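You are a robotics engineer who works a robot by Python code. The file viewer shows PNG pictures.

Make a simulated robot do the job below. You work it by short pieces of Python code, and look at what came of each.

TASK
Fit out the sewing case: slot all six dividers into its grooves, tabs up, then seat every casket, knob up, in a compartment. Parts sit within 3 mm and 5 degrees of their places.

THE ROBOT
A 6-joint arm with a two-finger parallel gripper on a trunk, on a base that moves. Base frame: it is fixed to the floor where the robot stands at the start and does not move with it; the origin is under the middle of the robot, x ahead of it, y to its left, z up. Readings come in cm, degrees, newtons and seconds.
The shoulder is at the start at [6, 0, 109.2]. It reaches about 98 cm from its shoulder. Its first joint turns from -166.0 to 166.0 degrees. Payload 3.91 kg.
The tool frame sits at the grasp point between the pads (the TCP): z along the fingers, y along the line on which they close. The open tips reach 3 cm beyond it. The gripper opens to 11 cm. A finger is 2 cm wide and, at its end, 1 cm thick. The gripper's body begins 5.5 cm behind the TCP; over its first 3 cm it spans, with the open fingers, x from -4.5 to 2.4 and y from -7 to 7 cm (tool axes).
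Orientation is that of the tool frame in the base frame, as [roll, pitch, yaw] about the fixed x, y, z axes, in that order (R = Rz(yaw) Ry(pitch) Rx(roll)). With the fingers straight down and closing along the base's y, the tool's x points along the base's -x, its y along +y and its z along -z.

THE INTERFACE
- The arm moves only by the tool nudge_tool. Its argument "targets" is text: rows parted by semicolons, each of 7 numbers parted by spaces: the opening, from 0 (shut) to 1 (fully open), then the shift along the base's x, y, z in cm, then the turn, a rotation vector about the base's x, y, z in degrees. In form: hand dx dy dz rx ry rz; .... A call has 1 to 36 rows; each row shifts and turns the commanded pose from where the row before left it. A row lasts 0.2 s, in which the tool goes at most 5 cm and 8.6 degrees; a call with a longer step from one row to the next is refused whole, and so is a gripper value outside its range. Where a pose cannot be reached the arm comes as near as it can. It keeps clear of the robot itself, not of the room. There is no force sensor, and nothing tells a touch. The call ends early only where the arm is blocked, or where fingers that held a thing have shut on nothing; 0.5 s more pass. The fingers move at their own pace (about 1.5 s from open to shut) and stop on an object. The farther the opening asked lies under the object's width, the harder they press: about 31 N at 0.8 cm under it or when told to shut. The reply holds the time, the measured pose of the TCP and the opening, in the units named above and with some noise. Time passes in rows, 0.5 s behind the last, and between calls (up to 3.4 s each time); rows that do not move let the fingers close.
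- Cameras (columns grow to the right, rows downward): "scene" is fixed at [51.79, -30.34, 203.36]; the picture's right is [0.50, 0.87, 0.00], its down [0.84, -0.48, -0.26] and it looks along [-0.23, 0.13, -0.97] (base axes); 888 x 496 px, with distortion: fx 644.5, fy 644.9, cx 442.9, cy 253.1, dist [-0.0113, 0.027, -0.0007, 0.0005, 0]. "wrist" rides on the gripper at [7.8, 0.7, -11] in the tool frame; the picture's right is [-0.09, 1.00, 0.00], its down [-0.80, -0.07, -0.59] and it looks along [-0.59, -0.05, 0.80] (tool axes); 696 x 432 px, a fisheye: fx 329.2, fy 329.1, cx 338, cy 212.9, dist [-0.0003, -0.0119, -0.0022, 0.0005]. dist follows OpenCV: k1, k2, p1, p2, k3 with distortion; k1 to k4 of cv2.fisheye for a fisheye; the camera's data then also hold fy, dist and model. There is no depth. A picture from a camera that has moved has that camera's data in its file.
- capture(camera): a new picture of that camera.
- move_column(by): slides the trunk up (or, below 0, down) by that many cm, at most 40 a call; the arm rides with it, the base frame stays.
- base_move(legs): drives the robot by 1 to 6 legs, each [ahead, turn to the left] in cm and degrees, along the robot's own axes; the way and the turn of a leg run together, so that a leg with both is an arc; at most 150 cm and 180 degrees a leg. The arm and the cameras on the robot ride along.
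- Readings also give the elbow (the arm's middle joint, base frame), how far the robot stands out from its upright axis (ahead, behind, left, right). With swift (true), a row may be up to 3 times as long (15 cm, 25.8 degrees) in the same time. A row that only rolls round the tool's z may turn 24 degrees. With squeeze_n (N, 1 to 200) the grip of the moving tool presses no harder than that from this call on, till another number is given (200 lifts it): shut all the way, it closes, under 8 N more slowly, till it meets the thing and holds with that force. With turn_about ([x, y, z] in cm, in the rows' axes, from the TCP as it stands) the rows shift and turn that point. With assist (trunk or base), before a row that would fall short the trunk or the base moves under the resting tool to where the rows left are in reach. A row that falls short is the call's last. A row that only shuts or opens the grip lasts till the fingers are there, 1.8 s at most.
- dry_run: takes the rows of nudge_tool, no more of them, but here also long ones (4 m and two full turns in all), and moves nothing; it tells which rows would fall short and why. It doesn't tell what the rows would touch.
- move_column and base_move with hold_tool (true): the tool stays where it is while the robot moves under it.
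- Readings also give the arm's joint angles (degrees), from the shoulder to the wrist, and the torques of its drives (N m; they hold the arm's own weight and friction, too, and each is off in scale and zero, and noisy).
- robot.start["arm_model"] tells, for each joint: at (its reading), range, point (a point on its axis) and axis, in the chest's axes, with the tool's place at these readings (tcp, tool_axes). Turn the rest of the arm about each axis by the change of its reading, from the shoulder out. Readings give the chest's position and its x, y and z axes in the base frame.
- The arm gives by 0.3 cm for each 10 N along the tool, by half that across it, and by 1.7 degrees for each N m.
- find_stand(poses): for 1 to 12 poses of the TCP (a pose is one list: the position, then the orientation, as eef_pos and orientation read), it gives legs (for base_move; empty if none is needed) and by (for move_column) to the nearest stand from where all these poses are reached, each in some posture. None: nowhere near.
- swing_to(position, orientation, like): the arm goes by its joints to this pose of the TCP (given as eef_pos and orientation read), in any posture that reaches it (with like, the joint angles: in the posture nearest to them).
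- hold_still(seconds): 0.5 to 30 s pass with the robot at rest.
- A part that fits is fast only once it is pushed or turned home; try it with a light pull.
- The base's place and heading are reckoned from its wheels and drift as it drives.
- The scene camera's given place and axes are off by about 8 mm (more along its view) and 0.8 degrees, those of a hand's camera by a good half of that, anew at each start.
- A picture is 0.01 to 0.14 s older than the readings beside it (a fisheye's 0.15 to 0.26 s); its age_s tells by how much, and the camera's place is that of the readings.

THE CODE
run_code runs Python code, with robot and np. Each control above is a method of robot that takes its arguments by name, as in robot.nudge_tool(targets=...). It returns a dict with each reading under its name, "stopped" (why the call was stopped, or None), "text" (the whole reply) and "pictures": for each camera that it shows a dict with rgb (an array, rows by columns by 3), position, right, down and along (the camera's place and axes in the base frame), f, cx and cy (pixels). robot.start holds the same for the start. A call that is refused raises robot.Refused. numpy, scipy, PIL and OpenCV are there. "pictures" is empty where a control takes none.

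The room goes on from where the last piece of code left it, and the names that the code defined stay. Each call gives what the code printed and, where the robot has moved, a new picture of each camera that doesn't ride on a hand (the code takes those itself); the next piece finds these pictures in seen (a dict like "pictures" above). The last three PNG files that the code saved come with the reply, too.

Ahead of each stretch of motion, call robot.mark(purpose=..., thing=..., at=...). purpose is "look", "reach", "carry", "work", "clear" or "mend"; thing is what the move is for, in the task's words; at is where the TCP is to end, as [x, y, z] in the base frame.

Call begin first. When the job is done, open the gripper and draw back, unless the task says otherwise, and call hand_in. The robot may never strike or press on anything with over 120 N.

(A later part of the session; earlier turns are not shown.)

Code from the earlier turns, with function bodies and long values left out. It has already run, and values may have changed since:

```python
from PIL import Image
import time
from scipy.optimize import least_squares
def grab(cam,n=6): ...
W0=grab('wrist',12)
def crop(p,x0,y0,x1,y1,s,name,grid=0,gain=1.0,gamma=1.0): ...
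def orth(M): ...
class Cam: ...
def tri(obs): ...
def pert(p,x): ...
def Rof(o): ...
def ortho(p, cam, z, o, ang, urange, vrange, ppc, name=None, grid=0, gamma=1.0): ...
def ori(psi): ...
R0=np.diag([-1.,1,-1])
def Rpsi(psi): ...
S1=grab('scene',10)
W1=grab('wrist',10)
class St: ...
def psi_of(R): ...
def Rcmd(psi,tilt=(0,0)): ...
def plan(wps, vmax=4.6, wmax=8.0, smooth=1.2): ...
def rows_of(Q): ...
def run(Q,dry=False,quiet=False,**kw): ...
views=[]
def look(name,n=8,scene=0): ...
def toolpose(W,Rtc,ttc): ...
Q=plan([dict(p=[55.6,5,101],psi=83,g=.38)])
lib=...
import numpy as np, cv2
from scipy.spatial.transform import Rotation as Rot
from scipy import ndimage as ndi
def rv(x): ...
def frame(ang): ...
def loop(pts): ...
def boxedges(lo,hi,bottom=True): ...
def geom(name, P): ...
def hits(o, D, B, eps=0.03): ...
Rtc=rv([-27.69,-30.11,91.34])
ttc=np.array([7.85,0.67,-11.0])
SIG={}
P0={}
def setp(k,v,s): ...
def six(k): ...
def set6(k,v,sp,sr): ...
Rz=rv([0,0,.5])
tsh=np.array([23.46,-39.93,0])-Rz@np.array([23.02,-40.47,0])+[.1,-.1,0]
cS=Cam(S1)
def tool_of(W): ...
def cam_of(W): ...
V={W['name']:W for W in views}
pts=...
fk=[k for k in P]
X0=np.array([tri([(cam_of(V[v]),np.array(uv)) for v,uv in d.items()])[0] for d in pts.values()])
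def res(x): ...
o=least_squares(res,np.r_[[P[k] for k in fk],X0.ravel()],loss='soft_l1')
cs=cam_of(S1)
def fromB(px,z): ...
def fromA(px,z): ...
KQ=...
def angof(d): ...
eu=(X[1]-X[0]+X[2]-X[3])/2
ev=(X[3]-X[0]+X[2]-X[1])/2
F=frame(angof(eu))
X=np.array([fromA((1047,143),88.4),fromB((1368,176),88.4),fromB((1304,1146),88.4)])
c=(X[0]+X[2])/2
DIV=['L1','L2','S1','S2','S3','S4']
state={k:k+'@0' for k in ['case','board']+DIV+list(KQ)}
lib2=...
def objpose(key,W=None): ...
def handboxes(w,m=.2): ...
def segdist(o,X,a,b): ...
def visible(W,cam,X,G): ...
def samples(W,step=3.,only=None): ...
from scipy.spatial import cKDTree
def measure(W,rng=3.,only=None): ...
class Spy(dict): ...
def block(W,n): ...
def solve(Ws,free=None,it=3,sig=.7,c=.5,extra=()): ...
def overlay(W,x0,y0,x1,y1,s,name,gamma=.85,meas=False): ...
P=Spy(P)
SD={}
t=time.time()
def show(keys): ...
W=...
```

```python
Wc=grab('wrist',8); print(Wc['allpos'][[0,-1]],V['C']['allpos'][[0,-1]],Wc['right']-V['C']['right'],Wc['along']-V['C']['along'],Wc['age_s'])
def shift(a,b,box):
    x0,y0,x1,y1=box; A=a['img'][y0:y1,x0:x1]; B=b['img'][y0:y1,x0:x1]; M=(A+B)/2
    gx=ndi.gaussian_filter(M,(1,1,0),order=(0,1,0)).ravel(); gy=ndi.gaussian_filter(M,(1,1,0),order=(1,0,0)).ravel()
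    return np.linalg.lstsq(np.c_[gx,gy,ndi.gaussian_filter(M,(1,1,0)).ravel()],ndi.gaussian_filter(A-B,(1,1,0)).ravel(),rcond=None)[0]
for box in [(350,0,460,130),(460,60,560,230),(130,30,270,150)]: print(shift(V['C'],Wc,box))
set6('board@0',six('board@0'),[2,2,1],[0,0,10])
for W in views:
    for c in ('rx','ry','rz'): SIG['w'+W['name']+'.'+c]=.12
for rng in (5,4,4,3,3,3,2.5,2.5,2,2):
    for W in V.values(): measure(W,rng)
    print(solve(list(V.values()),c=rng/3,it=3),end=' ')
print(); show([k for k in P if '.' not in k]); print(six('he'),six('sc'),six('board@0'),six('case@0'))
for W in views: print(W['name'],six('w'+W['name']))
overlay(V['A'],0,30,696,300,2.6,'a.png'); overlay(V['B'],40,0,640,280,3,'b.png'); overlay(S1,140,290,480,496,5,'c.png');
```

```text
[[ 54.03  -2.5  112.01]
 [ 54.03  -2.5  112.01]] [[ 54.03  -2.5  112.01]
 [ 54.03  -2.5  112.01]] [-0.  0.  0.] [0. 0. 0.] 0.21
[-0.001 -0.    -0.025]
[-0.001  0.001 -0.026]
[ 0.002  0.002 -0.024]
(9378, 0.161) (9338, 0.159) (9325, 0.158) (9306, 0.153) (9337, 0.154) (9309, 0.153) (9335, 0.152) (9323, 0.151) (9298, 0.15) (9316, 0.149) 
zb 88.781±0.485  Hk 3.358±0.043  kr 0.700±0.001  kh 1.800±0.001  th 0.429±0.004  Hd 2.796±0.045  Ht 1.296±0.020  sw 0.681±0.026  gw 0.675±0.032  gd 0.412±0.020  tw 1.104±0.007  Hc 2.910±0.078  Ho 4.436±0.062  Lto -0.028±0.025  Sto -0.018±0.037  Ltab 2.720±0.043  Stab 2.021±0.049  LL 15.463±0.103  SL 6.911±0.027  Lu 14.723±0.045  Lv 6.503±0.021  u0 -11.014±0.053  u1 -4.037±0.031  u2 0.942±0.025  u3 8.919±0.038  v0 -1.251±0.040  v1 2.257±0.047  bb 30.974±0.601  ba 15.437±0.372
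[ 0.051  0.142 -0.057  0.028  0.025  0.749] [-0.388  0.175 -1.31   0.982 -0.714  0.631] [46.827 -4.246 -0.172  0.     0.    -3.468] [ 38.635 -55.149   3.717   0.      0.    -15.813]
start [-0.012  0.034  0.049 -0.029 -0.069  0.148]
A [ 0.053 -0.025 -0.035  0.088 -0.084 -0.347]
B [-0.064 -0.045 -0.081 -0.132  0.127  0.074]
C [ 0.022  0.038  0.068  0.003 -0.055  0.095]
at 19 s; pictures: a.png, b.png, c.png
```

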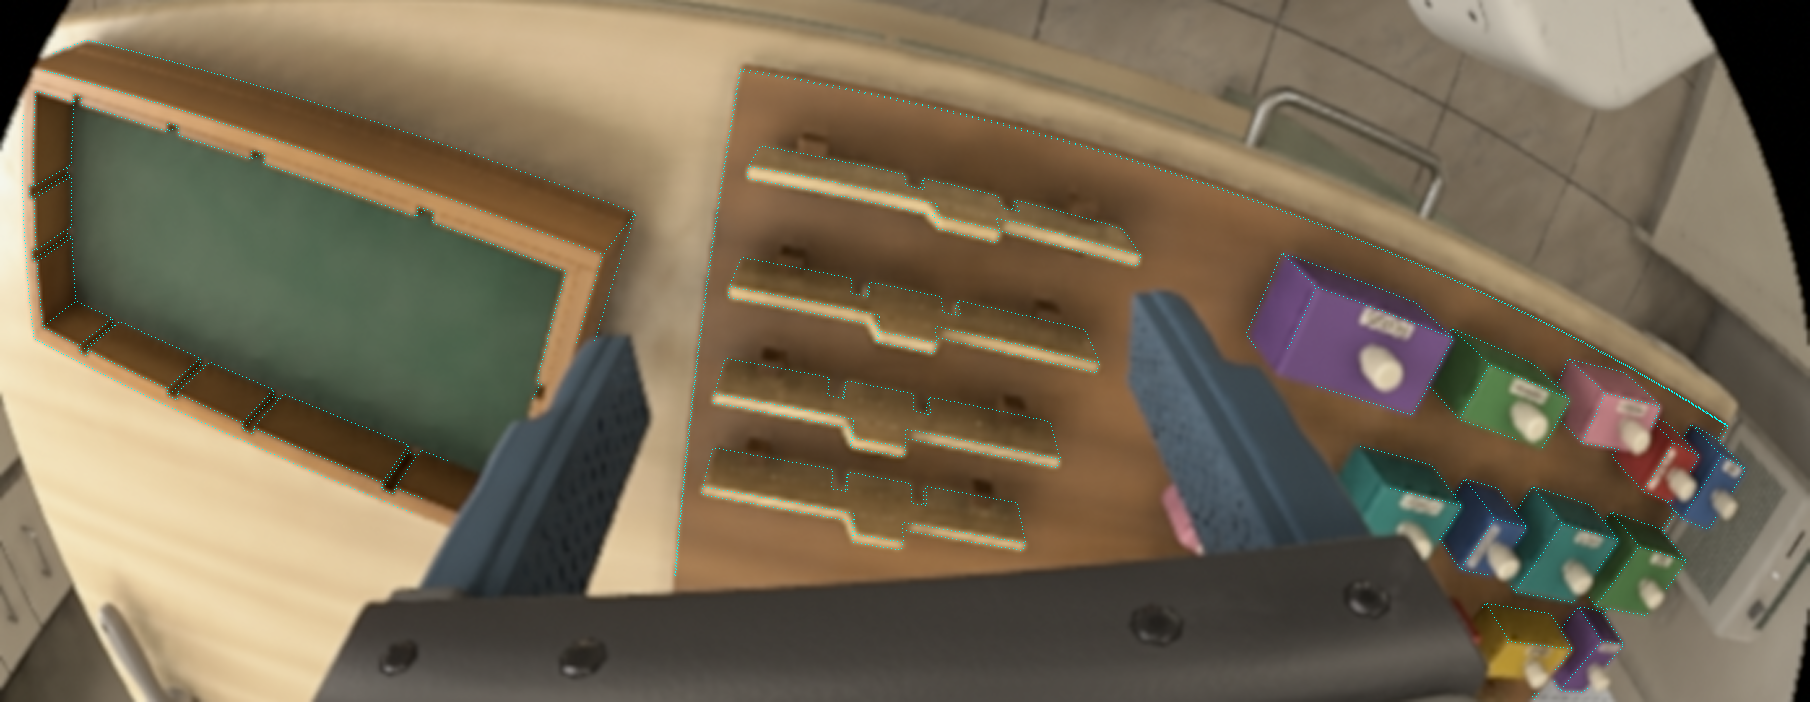

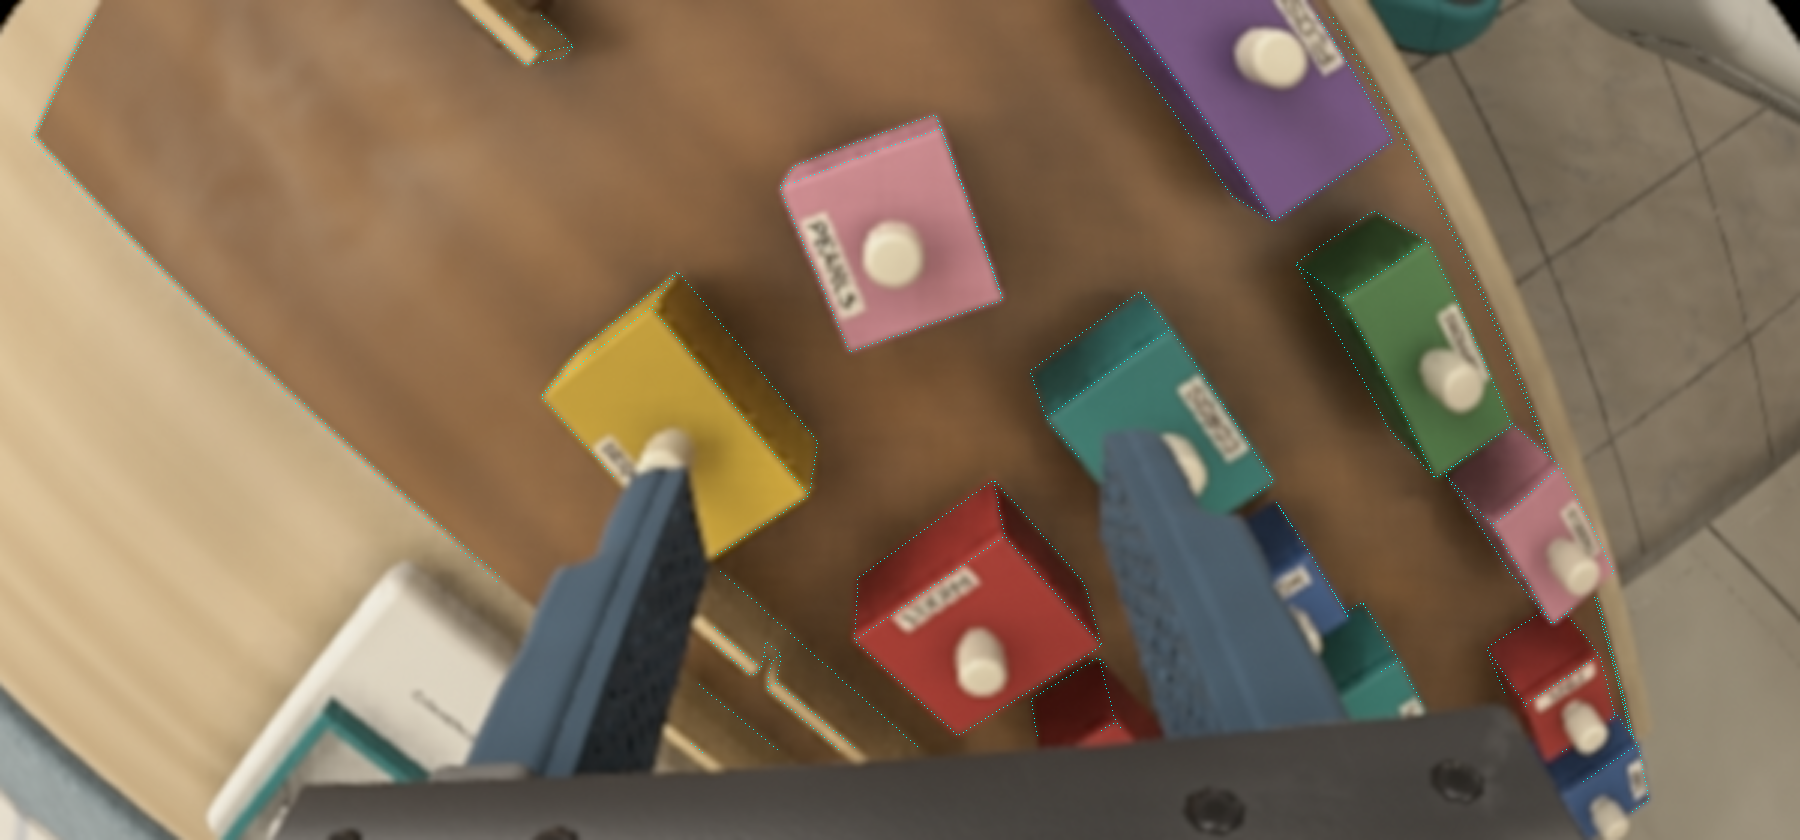

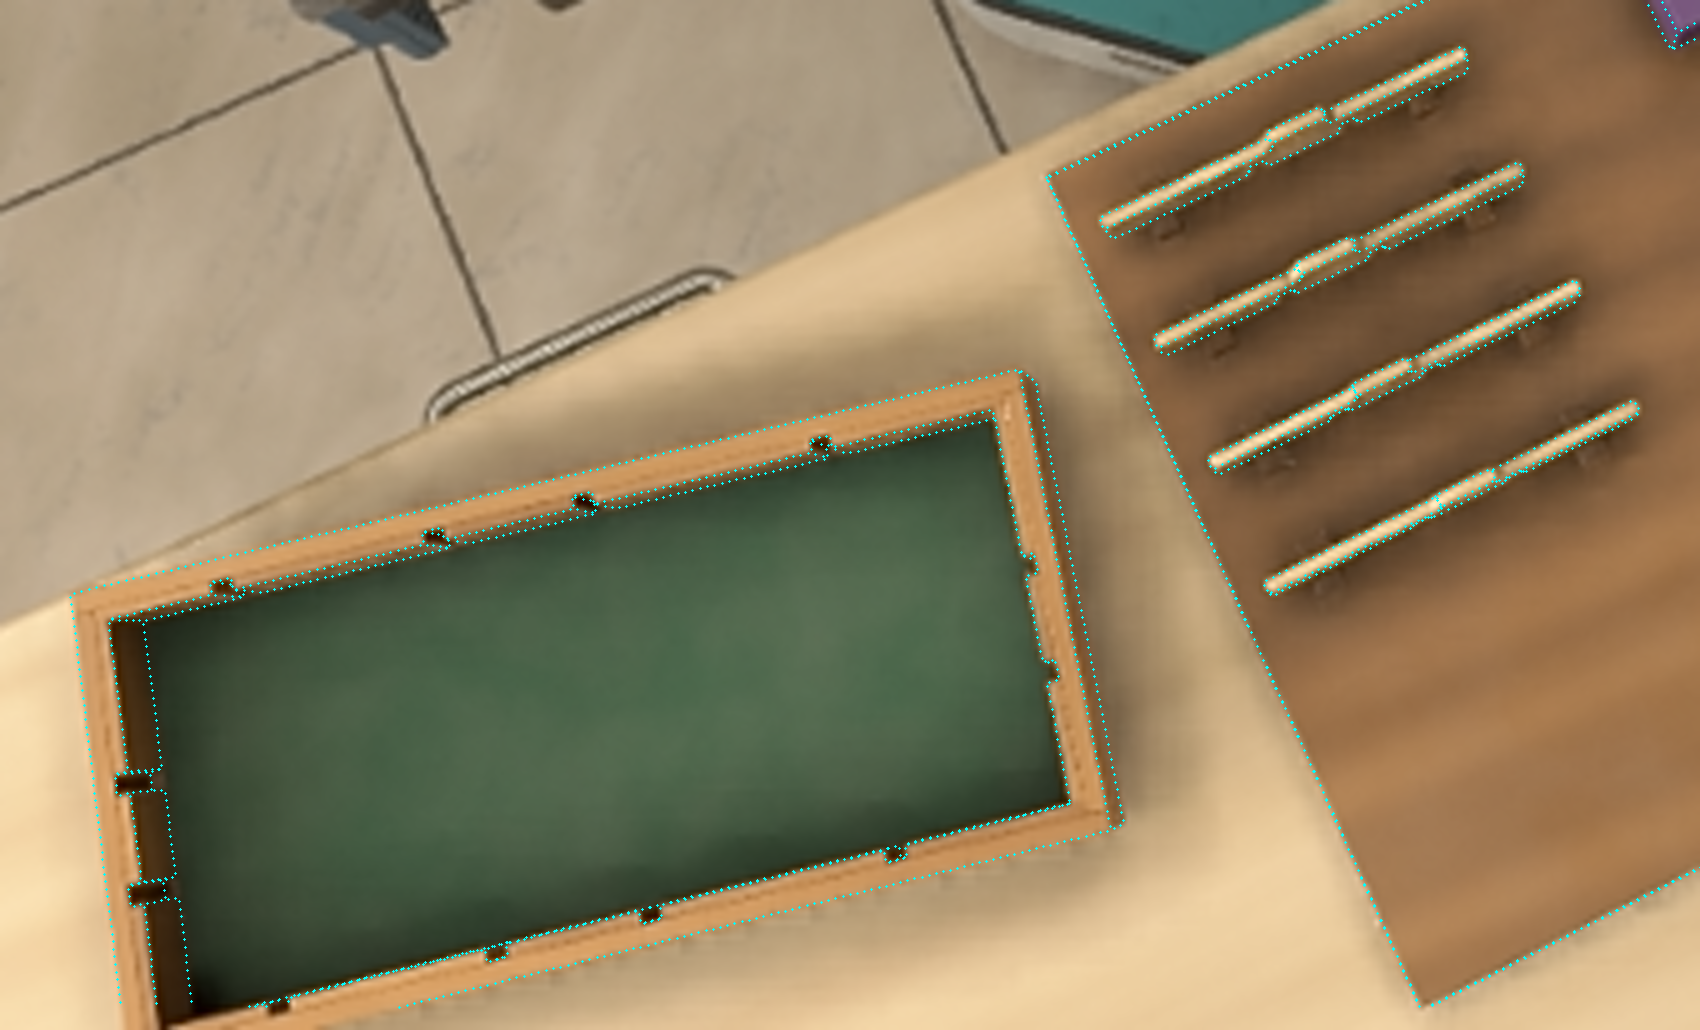

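```python
def camtool():
    h=six('he'); return Cam(W1,rv(h[3:])@Rtc,ttc+h[:3])
ct=camtool(); ims=[]
for W in views:
    w=W['cmd'][4]*11; row=[]
    for sg in (-1,1):
        u,v=ct.proj([0,sg*(w/2+.3),0]); x0,y0=int(u-50),125
        c=crop(W,x0,y0,x0+100,y0+140,4.5,'t.png',gamma=.6)
        for a_,b_ in [((1,0,3),(-1,0,3)),((1,0,3),(1,1,3)),((1,0,3),(1,0,-4)),((-1,0,3),(-1,0,-4))]:
            for t in np.linspace(0,1,25):
                X=np.array(a_)*(1-t)+np.array(b_)*t; X[1]=sg*(w/2+X[1]); q=(ct.proj(X)-[x0,y0]+.5)*4.5-.5
                cv2.circle(c,(int(round(q[0])),int(round(q[1]))),1,(255,255,0),-1)
        row.append(c)
    ims.append(np.hstack(row))
Image.fromarray(np.vstack([np.hstack(ims[:2]),np.hstack(ims[2:])])).save('a.png')
```

```text
at 19 s; pictures: t.png, a.png
```

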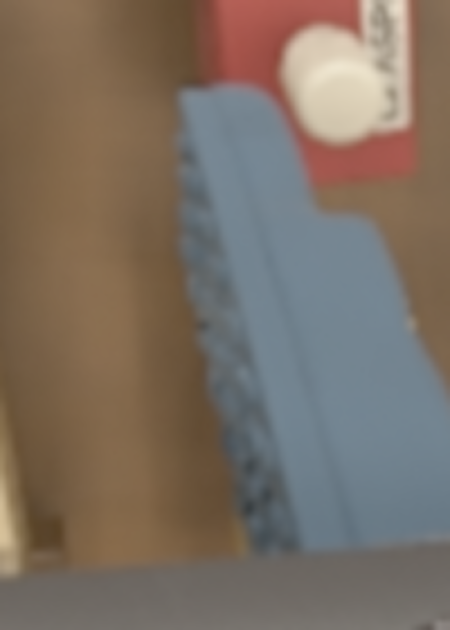

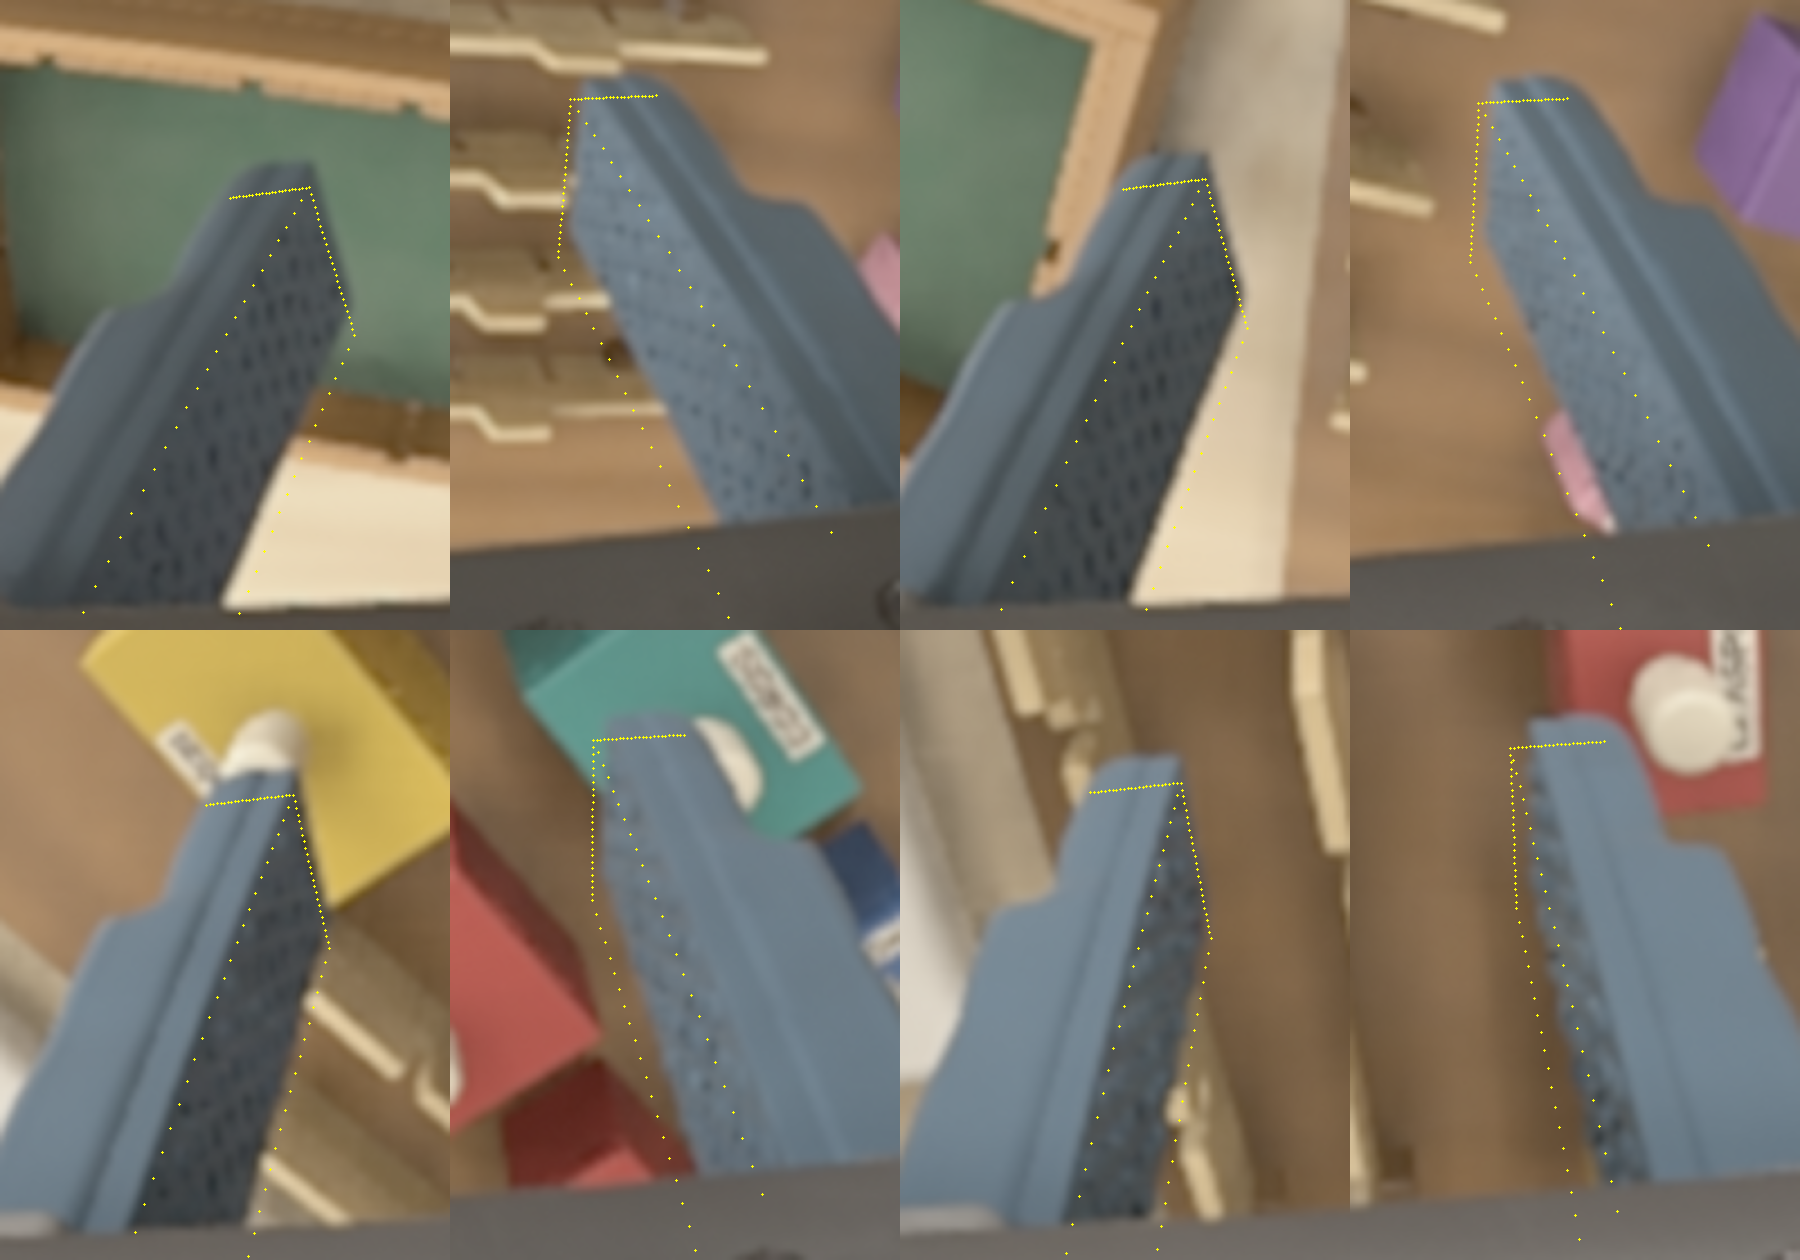

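```python
FC={'start':[(313,162),(352,305),(133,78),(118,225)],'A':[(307,152),(347,297),(143,82),(134,232)],'B':[(293,140),(327,285),(161,84),(154,235)],'C':[(279,126),(308,275),(179,90),(180,242)]}
FX=[];FU=[]
for W in views:
    w=W['cmd'][4]*11
    for (sg,x),q in zip([(-1,1),(-1,-1),(1,1),(1,-1)],FC[W['name']]):
        u,v=ct.proj([0,sg*(w/2+.3),0]); FU.append((np.array(q)+.5)/4.5-.5+[int(u-50),125]); FX.append((x,sg,w/2))
FX=np.array(FX);FU=np.array(FU)
setp('fa',1,.03); setp('fo',0,.05); setp('bt',.6,.2)
def fcorn(): return (camtool().proj(np.c_[FX[:,0]*P['fa'],FX[:,1]*(FX[:,2]+P['fo']),3+0*FX[:,0]])-FU).ravel()/.6
exec(lib.replace("lo=(-P['ba'],-P['bb'],-.3)","lo=(-P['ba'],-P['bb'],-P['bt'])").replace("w=[.5]*4+[0]*8","w=[.5]*4+[0]*4+[.3]*4"))
x=six('board@0'); x[2]=0; set6('board@0',x,[2,2,0],[0,0,10])
for W in views:
    for c in ('x','y','z'): SIG['w'+W['name']+'.'+c]=.08
print(solve(list(V.values()),c=1,it=4,extra=[fcorn])); print(six('he'),fcorn()*.6)
# finger edges
def fpts(S): return np.c_[S[:,0]*P['fa'],S[:,1]*(S[:,2]+P['fo']),S[:,3]]
def edge_at(img,uv,d,rng=2.,mn=5):
    off=np.arange(-rng-1,rng+1.01,.25); nr=np.stack([-d[:,1],d[:,0]],1); prof=0
    for a in (-.8,0,.8):
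        m=(uv[:,None]+off[None,:,None]*nr[:,None]+a*d[:,None]).astype(np.float32); prof=prof+cv2.remap(img,m[...,0],m[...,1],cv2.INTER_CUBIC)/3
    g=np.linalg.norm(ndi.gaussian_filter1d(prof,2.,axis=1,order=1,mode='nearest'),axis=2)*4
    k=np.argmax(g[:,3:-3],1)+3; i=np.arange(len(k)); ok=(k>3)&(k<len(off)-4)&(g[i,k]>mn)
    x=off[k]+.125*(g[i,k-1]-g[i,k+1])/(g[i,k-1]-2*g[i,k]+g[i,k+1]-1e-9)
    return ok,uv+x[:,None]*nr,nr,g[i,k]
def fmeasure(Ws):
    global FS,FQ,FN
    ct=camtool(); FS=[];FQ=[];FN=[]
    for W in Ws:
        w=W['cmd'][4]*5.5
        for sg in (-1,1):
            for a_,b_,n in [((.7,sg,w,3),(-.8,sg,w,3),10),((1,sg,w+.15,3),(1,sg,w+.3,3),3),((-1,sg,w,2.6),(-1,sg,w,-.7),20)]:
                S=np.linspace(a_,b_,n); uv=ct.proj(fpts(S)); d=np.gradient(uv,axis=0); d/=np.linalg.norm(d,axis=1,keepdims=True)
                ok,q,nr,g=edge_at(W['img'],uv,d,2,12); FS+=list(S[ok]);FQ+=list(q[ok]);FN+=list(nr[ok])
    FS,FQ,FN=map(np.array,(FS,FQ,FN))
def fedge(): return ((camtool().proj(fpts(FS))-FQ)*FN).sum(1)/.3
for rng in (3,2.5,2,2):
    fmeasure(views[:4])
    for W in V.values(): measure(W,rng)
    print(solve(list(V.values()),c=rng/4,it=3,extra=[fedge]),end=' ')
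print(); show([k for k in P if '.' not in k]); show([k for k in P if k[:3] in('he.','sc.')]); print(six('board@0'),six('case@0'),len(FS),np.std(fedge()*.3))
for W in views: print(W['name'],six('w'+W['name']))
for k in DIV: print(k,six(k+'@0'))
for k in KQ: print(k,six(k+'@0')[[0,1,5]],'%.2f %.2f'%(P[k+'.a'],P[k+'.b']))
print('cols',np.diff([-P['Lu']-.2]+[P['u%d'%i] for i in range(4)]+[P['Lu']+.2])-.4,'rows',np.diff([-P['Lv']-.2,P['v0'],P['v1'],P['Lv']+.2])-.4)
```

```text
(9348, 0.153)
[-0.146  0.007 -0.335  0.038 -0.004  0.497] [-0.378 -0.223  0.23  -0.626 -0.053 -0.429  0.43   0.282 -0.011  0.095 -0.278 -0.264 -0.197 -0.651 -0.22  -0.358  0.257 -0.326  0.071  0.048 -0.606  0.299
  0.429  0.651  0.35   0.202  0.022  0.226 -0.396  0.491  0.28   0.717]
(9309, 0.156) (9276, 0.155) (9291, 0.151) (9289, 0.152) 
zb 88.871±0.088  Hk 3.380±0.047  kr 0.700±0.001  kh 1.800±0.001  th 0.431±0.004  Hd 2.817±0.048  Ht 1.298±0.020  sw 0.676±0.035  gw 0.679±0.033  gd 0.414±0.020  tw 1.109±0.007  Hc 2.920±0.080  Ho 4.456±0.063  Lto -0.020±0.029  Sto -0.021±0.040  Ltab 2.735±0.045  Stab 2.058±0.049  LL 15.562±0.097  SL 6.937±0.021  Lu 14.791±0.036  Lv 6.529±0.015  u0 -11.052±0.045  u1 -4.050±0.030  u2 0.950±0.026  u3 8.964±0.034  v0 -1.262±0.047  v1 2.268±0.048  bb 31.124±1.000  ba 15.522±0.114  fa 0.970±0.003  fo 0.082±0.004  bt 0.599±0.181
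he.x -0.194±0.017  he.y 0.030±0.015  he.z -0.286±0.017  he.rx 0.137±0.042  he.ry 0.059±0.070  he.rz 0.434±0.041  sc.x -0.126±0.382  sc.y 0.461±0.248  sc.z -0.755±0.169  sc.rx 0.882±0.127  sc.ry -0.758±0.195  sc.rz 0.968±0.067
[47.175 -4.265  0.     0.     0.    -3.208] [ 39.082 -55.243   3.749   0.      0.    -15.477] 231 0.4891661288114124
start [ 0.02   0.052  0.113  0.024 -0.079  0.136]
A [ 0.042 -0.016 -0.041  0.168 -0.072 -0.345]
B [-0.11  -0.06  -0.119 -0.056  0.129  0.084]
C [ 0.041  0.024  0.048 -0.002 -0.048  0.117]
L1 [ 56.995   5.285   0.      0.      0.015 176.77 ]
L2 [60.996  5.166  0.     0.     0.099 -3.223]
S1 [ 33.129 -26.307   0.      0.      0.136  -3.155]
S2 [ 37.633 -26.556   0.      0.     -0.025 176.847]
S3 [ 42.14  -26.824   0.      0.      0.029 176.831]
S4 [ 46.657 -27.071   0.      0.      0.076  -3.132]
Kfloss [34.823 -8.731 -3.246] 3.90 7.55
Kribbon [35.369  1.072 -3.369] 2.90 6.51
Kchalk [34.442  9.707  4.59 ] 2.92 5.48
Kpins [36.258 17.41  -3.371] 3.44 3.90
Kblue [36.659 24.334 -3.124] 4.87 4.52
Kpearls [ 44.347 -10.635 -23.066] 3.94 4.45
Kcords [42.835 -1.87  -2.954] 3.91 5.47
Khooks [43.216  5.183 -3.6  ] 3.42 2.91
Krivets [43.635 12.676 -3.159] 4.93 6.50
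Kgreen [44.166 22.436 -3.203] 4.90 7.51
Kbeads [ 52.075 -10.768  -8.945] 3.93 6.48
Kbigred [50.544 -0.475 -3.102] 5.44 4.85
Kclasps [50.985  6.99  -3.561] 2.86 4.45
Kyellow [51.443 15.802 -3.132] 2.98 7.54
Kpurple [51.886 24.04  -4.025] 4.85 3.47
cols [3.539 6.602 4.6   7.614 5.627] rows [5.067 3.13  4.061]
at 19 s; pictures: none, as the robot has not moved
```

```python
r_=fedge()*.3
for w in np.unique(FS[:,2].round(0)):
  for sg in (-1,1):
    m=(abs(FS[:,2]-w)<.55)&(FS[:,1]==sg); print(w,sg,r_[m].round(1))
for k,s_ in [('wf',.003),('wcx',.7),('wcy',.7),('wk',.002),('sf',.003),('sk',.003),('wa',.0005),('sa',.0005)]: setp(k,0,s_)
def cam_of(W):
    if W['model']!='fisheye':
        x=six('sc'); c=Cam(W,rv(x[3:])@cS.R,cS.t+x[:3]); c.fx*=1+P['sf']; c.fy*=1+P['sf']+P['sa']; c.d[0]+=P['sk']; return c
    R,t=tool_of(W); c=camtool(); c.R=R@c.R; c.t=t+R@c.t; return c
def camtool():
    h=six('he'); c=Cam(W1,rv(h[3:])@Rtc,ttc+h[:3]); c.fx*=1+P['wf']; c.fy*=1+P['wf']+P['wa']; c.cx+=P['wcx']; c.cy+=P['wcy']; c.d[0]+=P['wk']; return c
for rng in (2.5,2,2):
    fmeasure(views[:4]); m=FS[:,0]<.99; FS,FQ,FN=FS[m],FQ[m],FN[m]
    for W in V.values(): measure(W,rng)
    print(solve(list(V.values()),c=rng/4,it=3,extra=[fedge,fcorn]),end=' ')
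print(); show([k for k in P if '.' not in k]); show([k for k in P if k[:3] in('he.','sc.')]); print(six('board@0'),six('case@0'),len(FS),np.std(fedge()*.3))
def trk(W):
    R,t=tool_of(W); return np.r_[t-W['cmd'][:3],np.degrees(Rot.from_matrix(R@Rcmd(W['cmd'][3],W['cmd'][5:7]).T).as_rotvec())]
for W in views: print(W['name'],six('w'+W['name']),'true-cmd',trk(W))
```

```text
2.0 -1 [-0.3 -0.5 -0.3 -0.3 -0.7 -0.4 -0.1 -0.1 -0.1 -0.4  0.2 -0.3 -0.3 -0.6 -0.7 -0.3  0.1 -0.3 -0.6 -0.3 -0.2 -0.  -0.5 -0.7 -0.7]
2.0 1 [ 1.9  2.   0.3  0.4  0.6  0.3  0.1  0.   0.4  0.1 -0.2  0.   0.7  0.9 -0.1  0.3  1.3  0.7  0.2 -0.4  0.9]
3.0 -1 [0.5 0.4 0.4 0.4 0.2 0.2 0.3 0.2 0.4 0.1 0.2 0.1 0.3 0.6 0.5 0.5 0.5 0.4 0.6 0.4 0.6 0.7 0.5 0.9 0.8 1.1 0.7 0.8 1.2 0.9 0.6 0.7]
3.0 1 [ 0.2 -1.7 -0.9 -0.8 -0.7 -0.6 -0.5 -0.4 -0.5 -0.6 -0.7 -0.4 -0.6 -0.6 -0.6 -1.  -0.8 -0.6 -0.6 -0.5 -0.4 -0.4 -0.5 -0.4 -0.5 -0.9 -0.6]
4.0 -1 [ 0.1 -0.2]
4.0 1 []
5.0 -1 [ 0.2  0.2  0.2  0.2  0.   0.1  0.   0.1 -0.  -0.1  0.  -0.2 -0.   0.1 -0.  -0.1 -0.  -0.2  0.2  0.2  0.  -0.1 -0.1 -0.1 -0.2 -0.3  0.1 -0.1 -0.1 -0.1 -0.1
 -0.  -0.3 -0.1 -0.3 -0.2  0.2 -0.  -0.3 -0.2 -0.3 -0.4 -0.2 -0.2 -0.2 -0.1 -0.1 -0.2 -0.3 -0.2 -0.2 -0.4 -0.2 -0.1  0.   0.1 -0.1 -0.2]
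5.0 1 [-0.1 -0.1 -0.1  0.1 -0.1 -0.  -1.3  0.5 -1.3  0.2 -0.2 -0.2 -0.4 -0.4  0.4  0.1  0.4  0.5 -0.5 -0.3 -0.3 -0.3 -0.3 -0.4 -0.2 -0.1  0.1  0.3  0.8  0.3  0.
  0.1  0.2  0.3  0.1  0.1  0.2  0.6  0.8  0.5 -0.3 -0.4 -0.5  0.2  0.3  0.3  0.3  0.2  0.5  0.4  0.5  0.8  0.6  0.4  0.   0.  -0.   0.2  0.2  0.2  0.9  0.6
  0.4]
6.0 -1 [ 0.2  0.2  0.2  0.2  0.   0.1  0.   0.1 -0.  -0.1  0.5  0.  -0.2 -0.   0.1 -0.  -0.1 -0.  -0.2  0.2  0.2  0.  -0.1 -0.1 -0.1 -0.2 -0.3]
6.0 1 [-0.1 -0.1 -0.1  0.1 -0.1 -0.  -1.3  0.5 -1.3  0.2  0.4  0.3  0.2 -0.2 -0.2 -0.4 -0.4  0.4  0.1  0.4  0.5 -0.5 -0.3 -0.3 -0.3 -0.3 -0.4 -0.2 -0.1  0.1  0.3
  0.8  0.3]
(9332, 0.152) (9311, 0.151) (9310, 0.151) 
zb 88.892±0.087  Hk 3.375±0.047  kr 0.700±0.001  kh 1.800±0.001  th 0.431±0.004  Hd 2.819±0.049  Ht 1.297±0.020  sw 0.678±0.031  gw 0.682±0.033  gd 0.414±0.020  tw 1.109±0.007  Hc 2.921±0.080  Ho 4.452±0.064  Lto -0.019±0.028  Sto -0.021±0.040  Ltab 2.733±0.045  Stab 2.055±0.049  LL 15.584±0.094  SL 6.935±0.022  Lu 14.807±0.038  Lv 6.533±0.016  u0 -11.059±0.045  u1 -4.046±0.030  u2 0.959±0.026  u3 8.977±0.036  v0 -1.264±0.047  v1 2.271±0.048  bb 31.141±0.516  ba 15.536±0.113  fa 0.959±0.006  fo 0.084±0.004  bt 0.602±0.179  wf -0.002±0.002  wcx 0.296±0.502  wcy 0.068±0.366  wk 0.000±0.001  sf 0.000±0.003  sk -0.000±0.003  wa 0.000±0.000  sa 0.000±0.000
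he.x -0.188±0.025  he.y 0.033±0.016  he.z -0.261±0.027  he.rx 0.107±0.083  he.ry -0.001±0.092  he.rz 0.412±0.068  sc.x -0.140±0.412  sc.y 0.425±0.272  sc.z -0.636±0.353  sc.rx 0.888±0.136  sc.ry -0.763±0.205  sc.rz 0.964±0.070
[47.154 -4.538  0.     0.     0.    -3.205] [ 39.06  -55.283   3.745   0.      0.    -15.494] 211 0.5046066659849492
start [ 0.027  0.048  0.099  0.006 -0.051  0.116] true-cmd [-0.011  0.061  0.068 -0.107  0.039  0.052]
A [ 0.047 -0.036 -0.062  0.177 -0.069 -0.341] true-cmd [-0.112  0.17   0.032 -0.2    0.212 -0.312]
B [-0.117 -0.052 -0.107 -0.077  0.127  0.079] true-cmd [-0.198  0.039  0.026 -0.051  0.128 -0.206]
C [ 0.037  0.041  0.069 -0.024 -0.06   0.102] true-cmd [ 0.099  0.196  0.043 -0.296 -0.05   0.011]
at 19 s; pictures: none, as the robot has not moved
```

```python
for k in ['wf','wcx','wcy','wk','sf','sk','wa','sa']: setp(k,0,0)
FX[:,2]=np.repeat([W['read']['width']/2 for W in views[:4]],4)
def fmeasure(Ws):
    global FS,FQ,FN
    ct=camtool(); FS=[];FQ=[];FN=[]
    for W in Ws:
        w=W['read']['width']/2
        for sg in (-1,1):
            for a_,b_,n in [((.7,sg,w,3),(-.8,sg,w,3),10),((-1,sg,w,2.6),(-1,sg,w,-.7),20)]:
                S=np.linspace(a_,b_,n); uv=ct.proj(fpts(S)); d=np.gradient(uv,axis=0); d/=np.linalg.norm(d,axis=1,keepdims=True)
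                ok,q,nr,g=edge_at(W['img'],uv,d,2,12); FS+=list(S[ok]);FQ+=list(q[ok]);FN+=list(nr[ok])
    FS,FQ,FN=map(np.array,(FS,FQ,FN))
def tool_of(W):
    if 'Rt' not in W: W['Rt'],W['tt']=toolpose(W,Rtc,ttc)
    k='w'+W['name']
    if k+'.x' not in P: set6(k,np.zeros(6),.08,.15)
    x=six(k); return rv(x[3:])@W['Rt'],W['tt']+x[:3]
for W in views:
    for c in ('rx','ry','rz'): SIG['w'+W['name']+'.'+c]=.15
def full(rngs=(2,2),Ws=None):
    Ws=Ws or list(V.values())
    for rng in rngs:
        fmeasure(views[:4])
        for W in Ws: measure(W,rng)
        o=solve(Ws,c=rng/4,it=2,extra=[fedge,fcorn])
    return o
print(full()); show([k for k in P if k[:3] in('he.',)]+['zb','Hd','Ht','fa','fo']); print(np.std(fedge()*.3))
def tabpose(k,depth,key=None):
    Ro,to=objpose(key or state[k]); m=(P['u1']+P['u2'])/2 if k[0]=='L' else (P['v0']+P['v1'])/2
    return to+Ro@[0,m,P['Hd']+P['Ht']-depth]+[0,0,3]
def see(name,n=6,scene=0):
    W=look(name,n,scene); W['state']=dict(state); V[name]=W; tool_of(W)
    if scene: S=W['scene']; S['wrist']=W; S['name']=name+'_s'; S['state']=W['state']
    return W
def track(W,keys=(),rngs=(6,4,3,2,2),Ws=None):
    pre=tuple(['w'+W['name']+'.']+[k+'.' for k in keys])
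    for rng in rngs:
        measure(W,rng); o=solve(Ws or [W],free=lambda k:k.startswith(pre),c=rng/4,it=3)
    return o
g=tabpose('L1',1.6); psi=P['L1@0.rz']-90; print(g,psi)
Q=plan([dict(p=g+[0,-.1,3.5],psi=psi,g=.18,v=2.5),dict(p=g+[0,-.1,0],v=1.3)],smooth=1); run(Q)
W=see('L1pre'); print(track(W),'true-cmd',trk(W),'tool-goal',tool_of(W)[1]-g)
overlay(W,170,0,640,270,3.6,'a.png');
```

```text
(9312, 0.151)
he.x -0.167±0.019  he.y 0.002±0.016  he.z -0.302±0.017  he.rx 0.048±0.042  he.ry 0.028±0.075  he.rz 0.394±0.047  zb 88.904±0.088  Hd 2.809±0.048  Ht 1.298±0.020  fa 0.959±0.006  fo 0.083±0.004
0.37058338092768806
[57.061  6.828 94.411] 86.77743482702272
t 20.4 rows 7 cmd [57.061  6.728 94.411] 86.78 err [0.009 0.152 0.019] [ 0.094 -0.105  0.222] w 1.99 tq [-0.37, -22.12, -1.01, -6.51, -0.09, -0.11, -0.12] stop None
(1118, 0.544) true-cmd [ 0.003  0.285 -0.404  0.342  0.599 -0.008] tool-goal [ 0.003  0.185 -0.404]
at 20 s; pictures: scene, a.png
```

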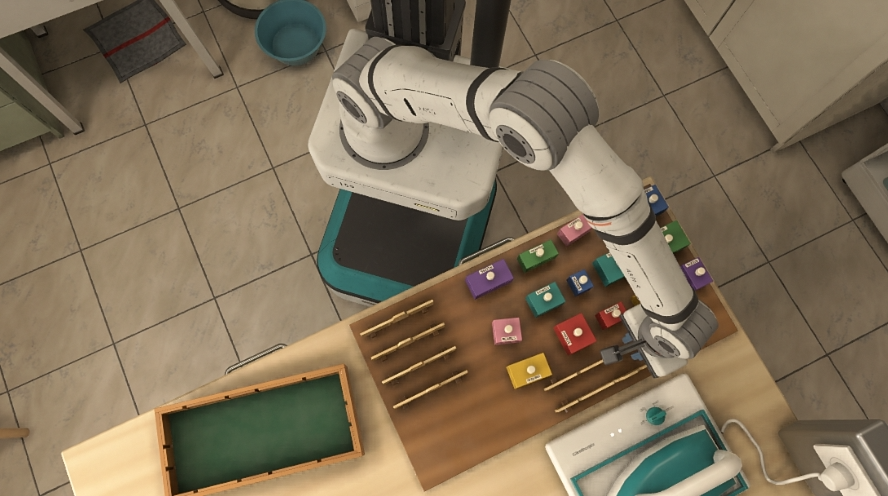

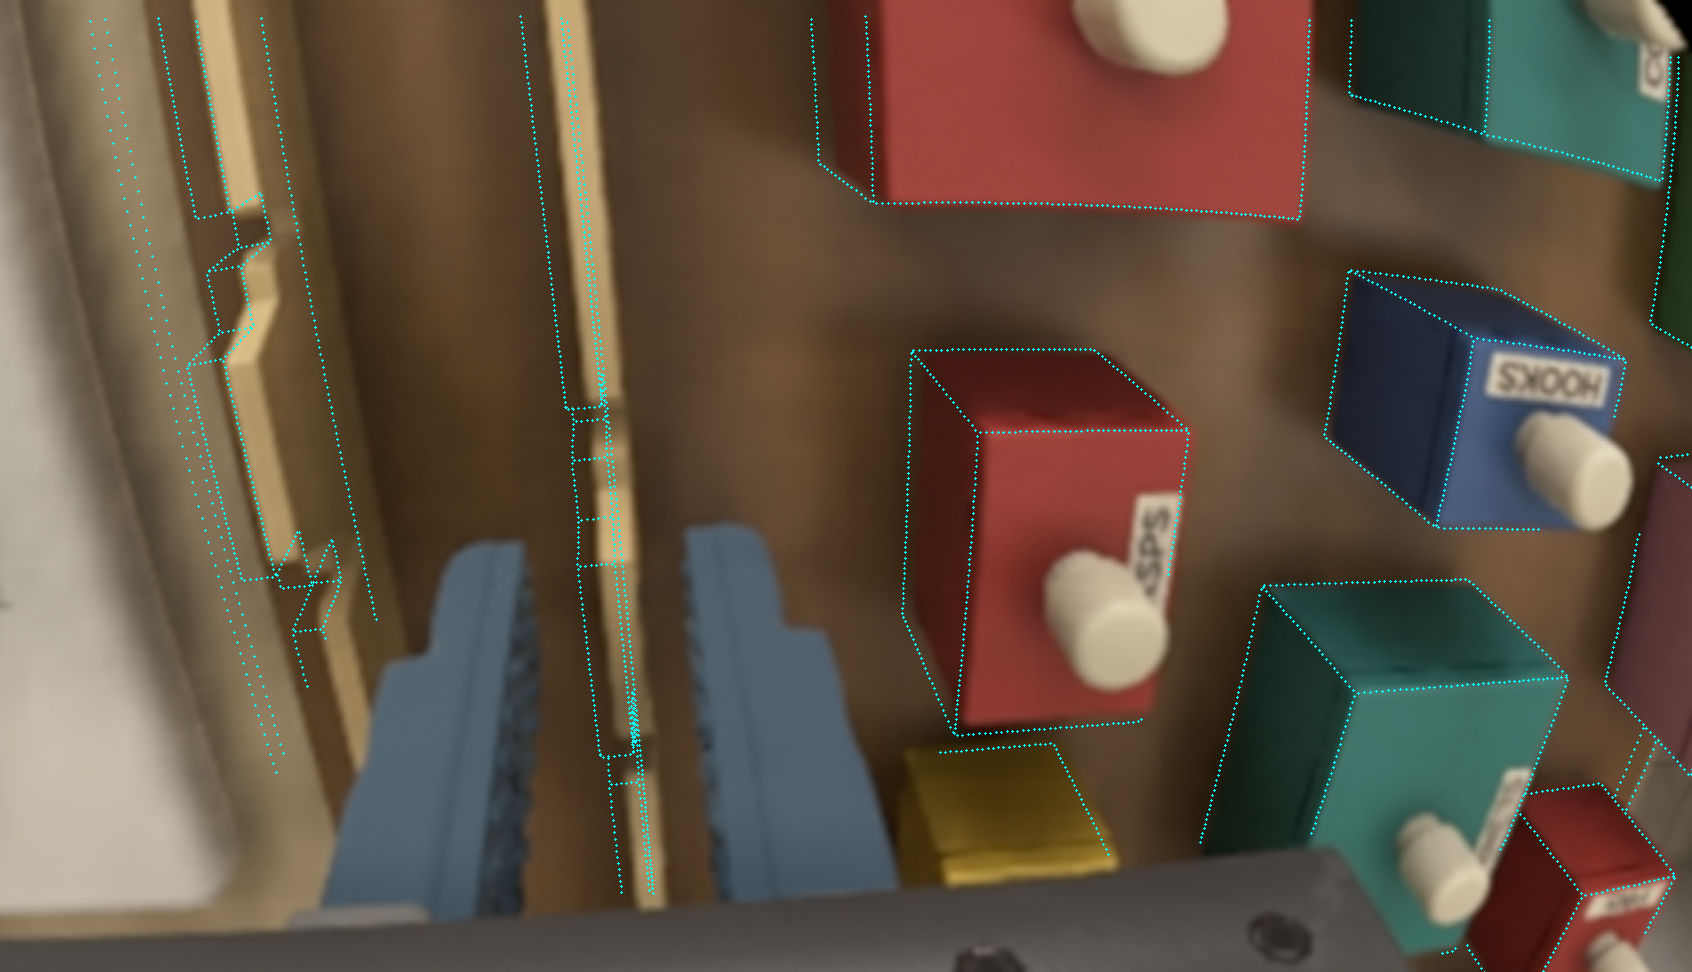

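```python
def coarse(W,keys,objs=None,sigmas=(3,2,1.2),nstart=12,seed=0,spread=1.5):
    # maximise colour gradient across the model edges, from several starts
    from scipy.optimize import minimize
    S=samples(W,4.); S={n:s for n,s in S.items() if objs is None or n in objs}
    def uvs():
        cam=cam_of(W); out=[]
        for n,m in S.items():
            Ro,to=objpose(W['state'][n],W); E=geom(n,P)[0][m['ei']]; out.append(cam.proj((E[:,0]+(E[:,1]-E[:,0])*m['t'][:,None])@Ro.T+to))
        return np.concatenate(out)
    u0=uvs(); d=np.concatenate([s['d'] for s in S.values()]); w=np.concatenate([s['w'] for s in S.values()]); nr=np.c_[-d[:,1],d[:,0]]
    keys=[k for k in keys if SIG[k]>0]; J=[]
    for k in keys: v=P[k]; P[k]=v+1e-3*SIG[k]; J.append((uvs()-u0)*1e3); P[k]=v
    J=np.array(J); G={}
    for sg in sigmas: 
        I=np.sqrt(np.maximum(W['img'],0))*16
        G[sg]=[ndi.gaussian_filter(I,(sg,sg,0),order=o)*sg for o in((0,1,0),(1,0,0))]
    z0=np.array([(P[k]-P0[k])/SIG[k] for k in keys])
    def bil(A,u):
        x=np.clip(u[:,0],0,A.shape[1]-1.001); y=np.clip(u[:,1],0,A.shape[0]-1.001); i=y.astype(int); j=x.astype(int); a=(x-j)[:,None]; b=(y-i)[:,None]
        return (A[i,j]*(1-a)+A[i,j+1]*a)*(1-b)+(A[i+1,j]*(1-a)+A[i+1,j+1]*a)*b
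    def f(z,sg):
        u=u0+np.tensordot(z,J,1); g=np.linalg.norm(bil(G[sg][0],u)*nr[:,:1]+bil(G[sg][1],u)*nr[:,1:],axis=1)
        return -(w*np.tanh(g/40)).sum()/w.sum()+2e-4*((z+z0)**2).sum()
    rg=np.random.default_rng(seed); best=None
    for i in range(nstart):
        z=rg.normal(size=len(keys))*spread*(i>0)
        for sg in sigmas: o=minimize(f,z,args=(sg,),method='L-BFGS-B',options=dict(eps=.02,maxiter=25)); z=o.x
        if best is None or o.fun<best[0]: best=(o.fun,z)
    for k,z in zip(keys,best[1]): P[k]+=z*SIG[k]
    return round(best[0],3)
C6=('x','y','z','rx','ry','rz')
def k6(k): return [k+'.'+c for c in C6]
W=V['L1pre']
for k in k6('wL1pre'): P[k]=0
print('raw',trk(W)); overlay(W,170,0,640,270,3.6,'b.png')
t=time.time(); print(coarse(W,k6('wL1pre'),spread=2.5),six('wL1pre'),time.time()-t)
print(track(W,rngs=(3,2,2)),six('wL1pre'),'true-cmd',trk(W),'tool-goal',tool_of(W)[1]-g)
overlay(W,170,0,640,270,3.6,'a.png');
```

```text
raw [-0.039  0.256 -0.046  0.019 -0.146  0.048]
-0.49 [ 0.242 -0.038  0.075  0.041  0.007  0.145] 6.040510416030884
(1662, 0.264) [ 0.244 -0.033  0.057  0.044  0.03   0.144] true-cmd [ 0.205  0.223  0.012  0.063 -0.116  0.191] tool-goal [0.205 0.123 0.012]
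at 20 s; pictures: b.png, a.png
```

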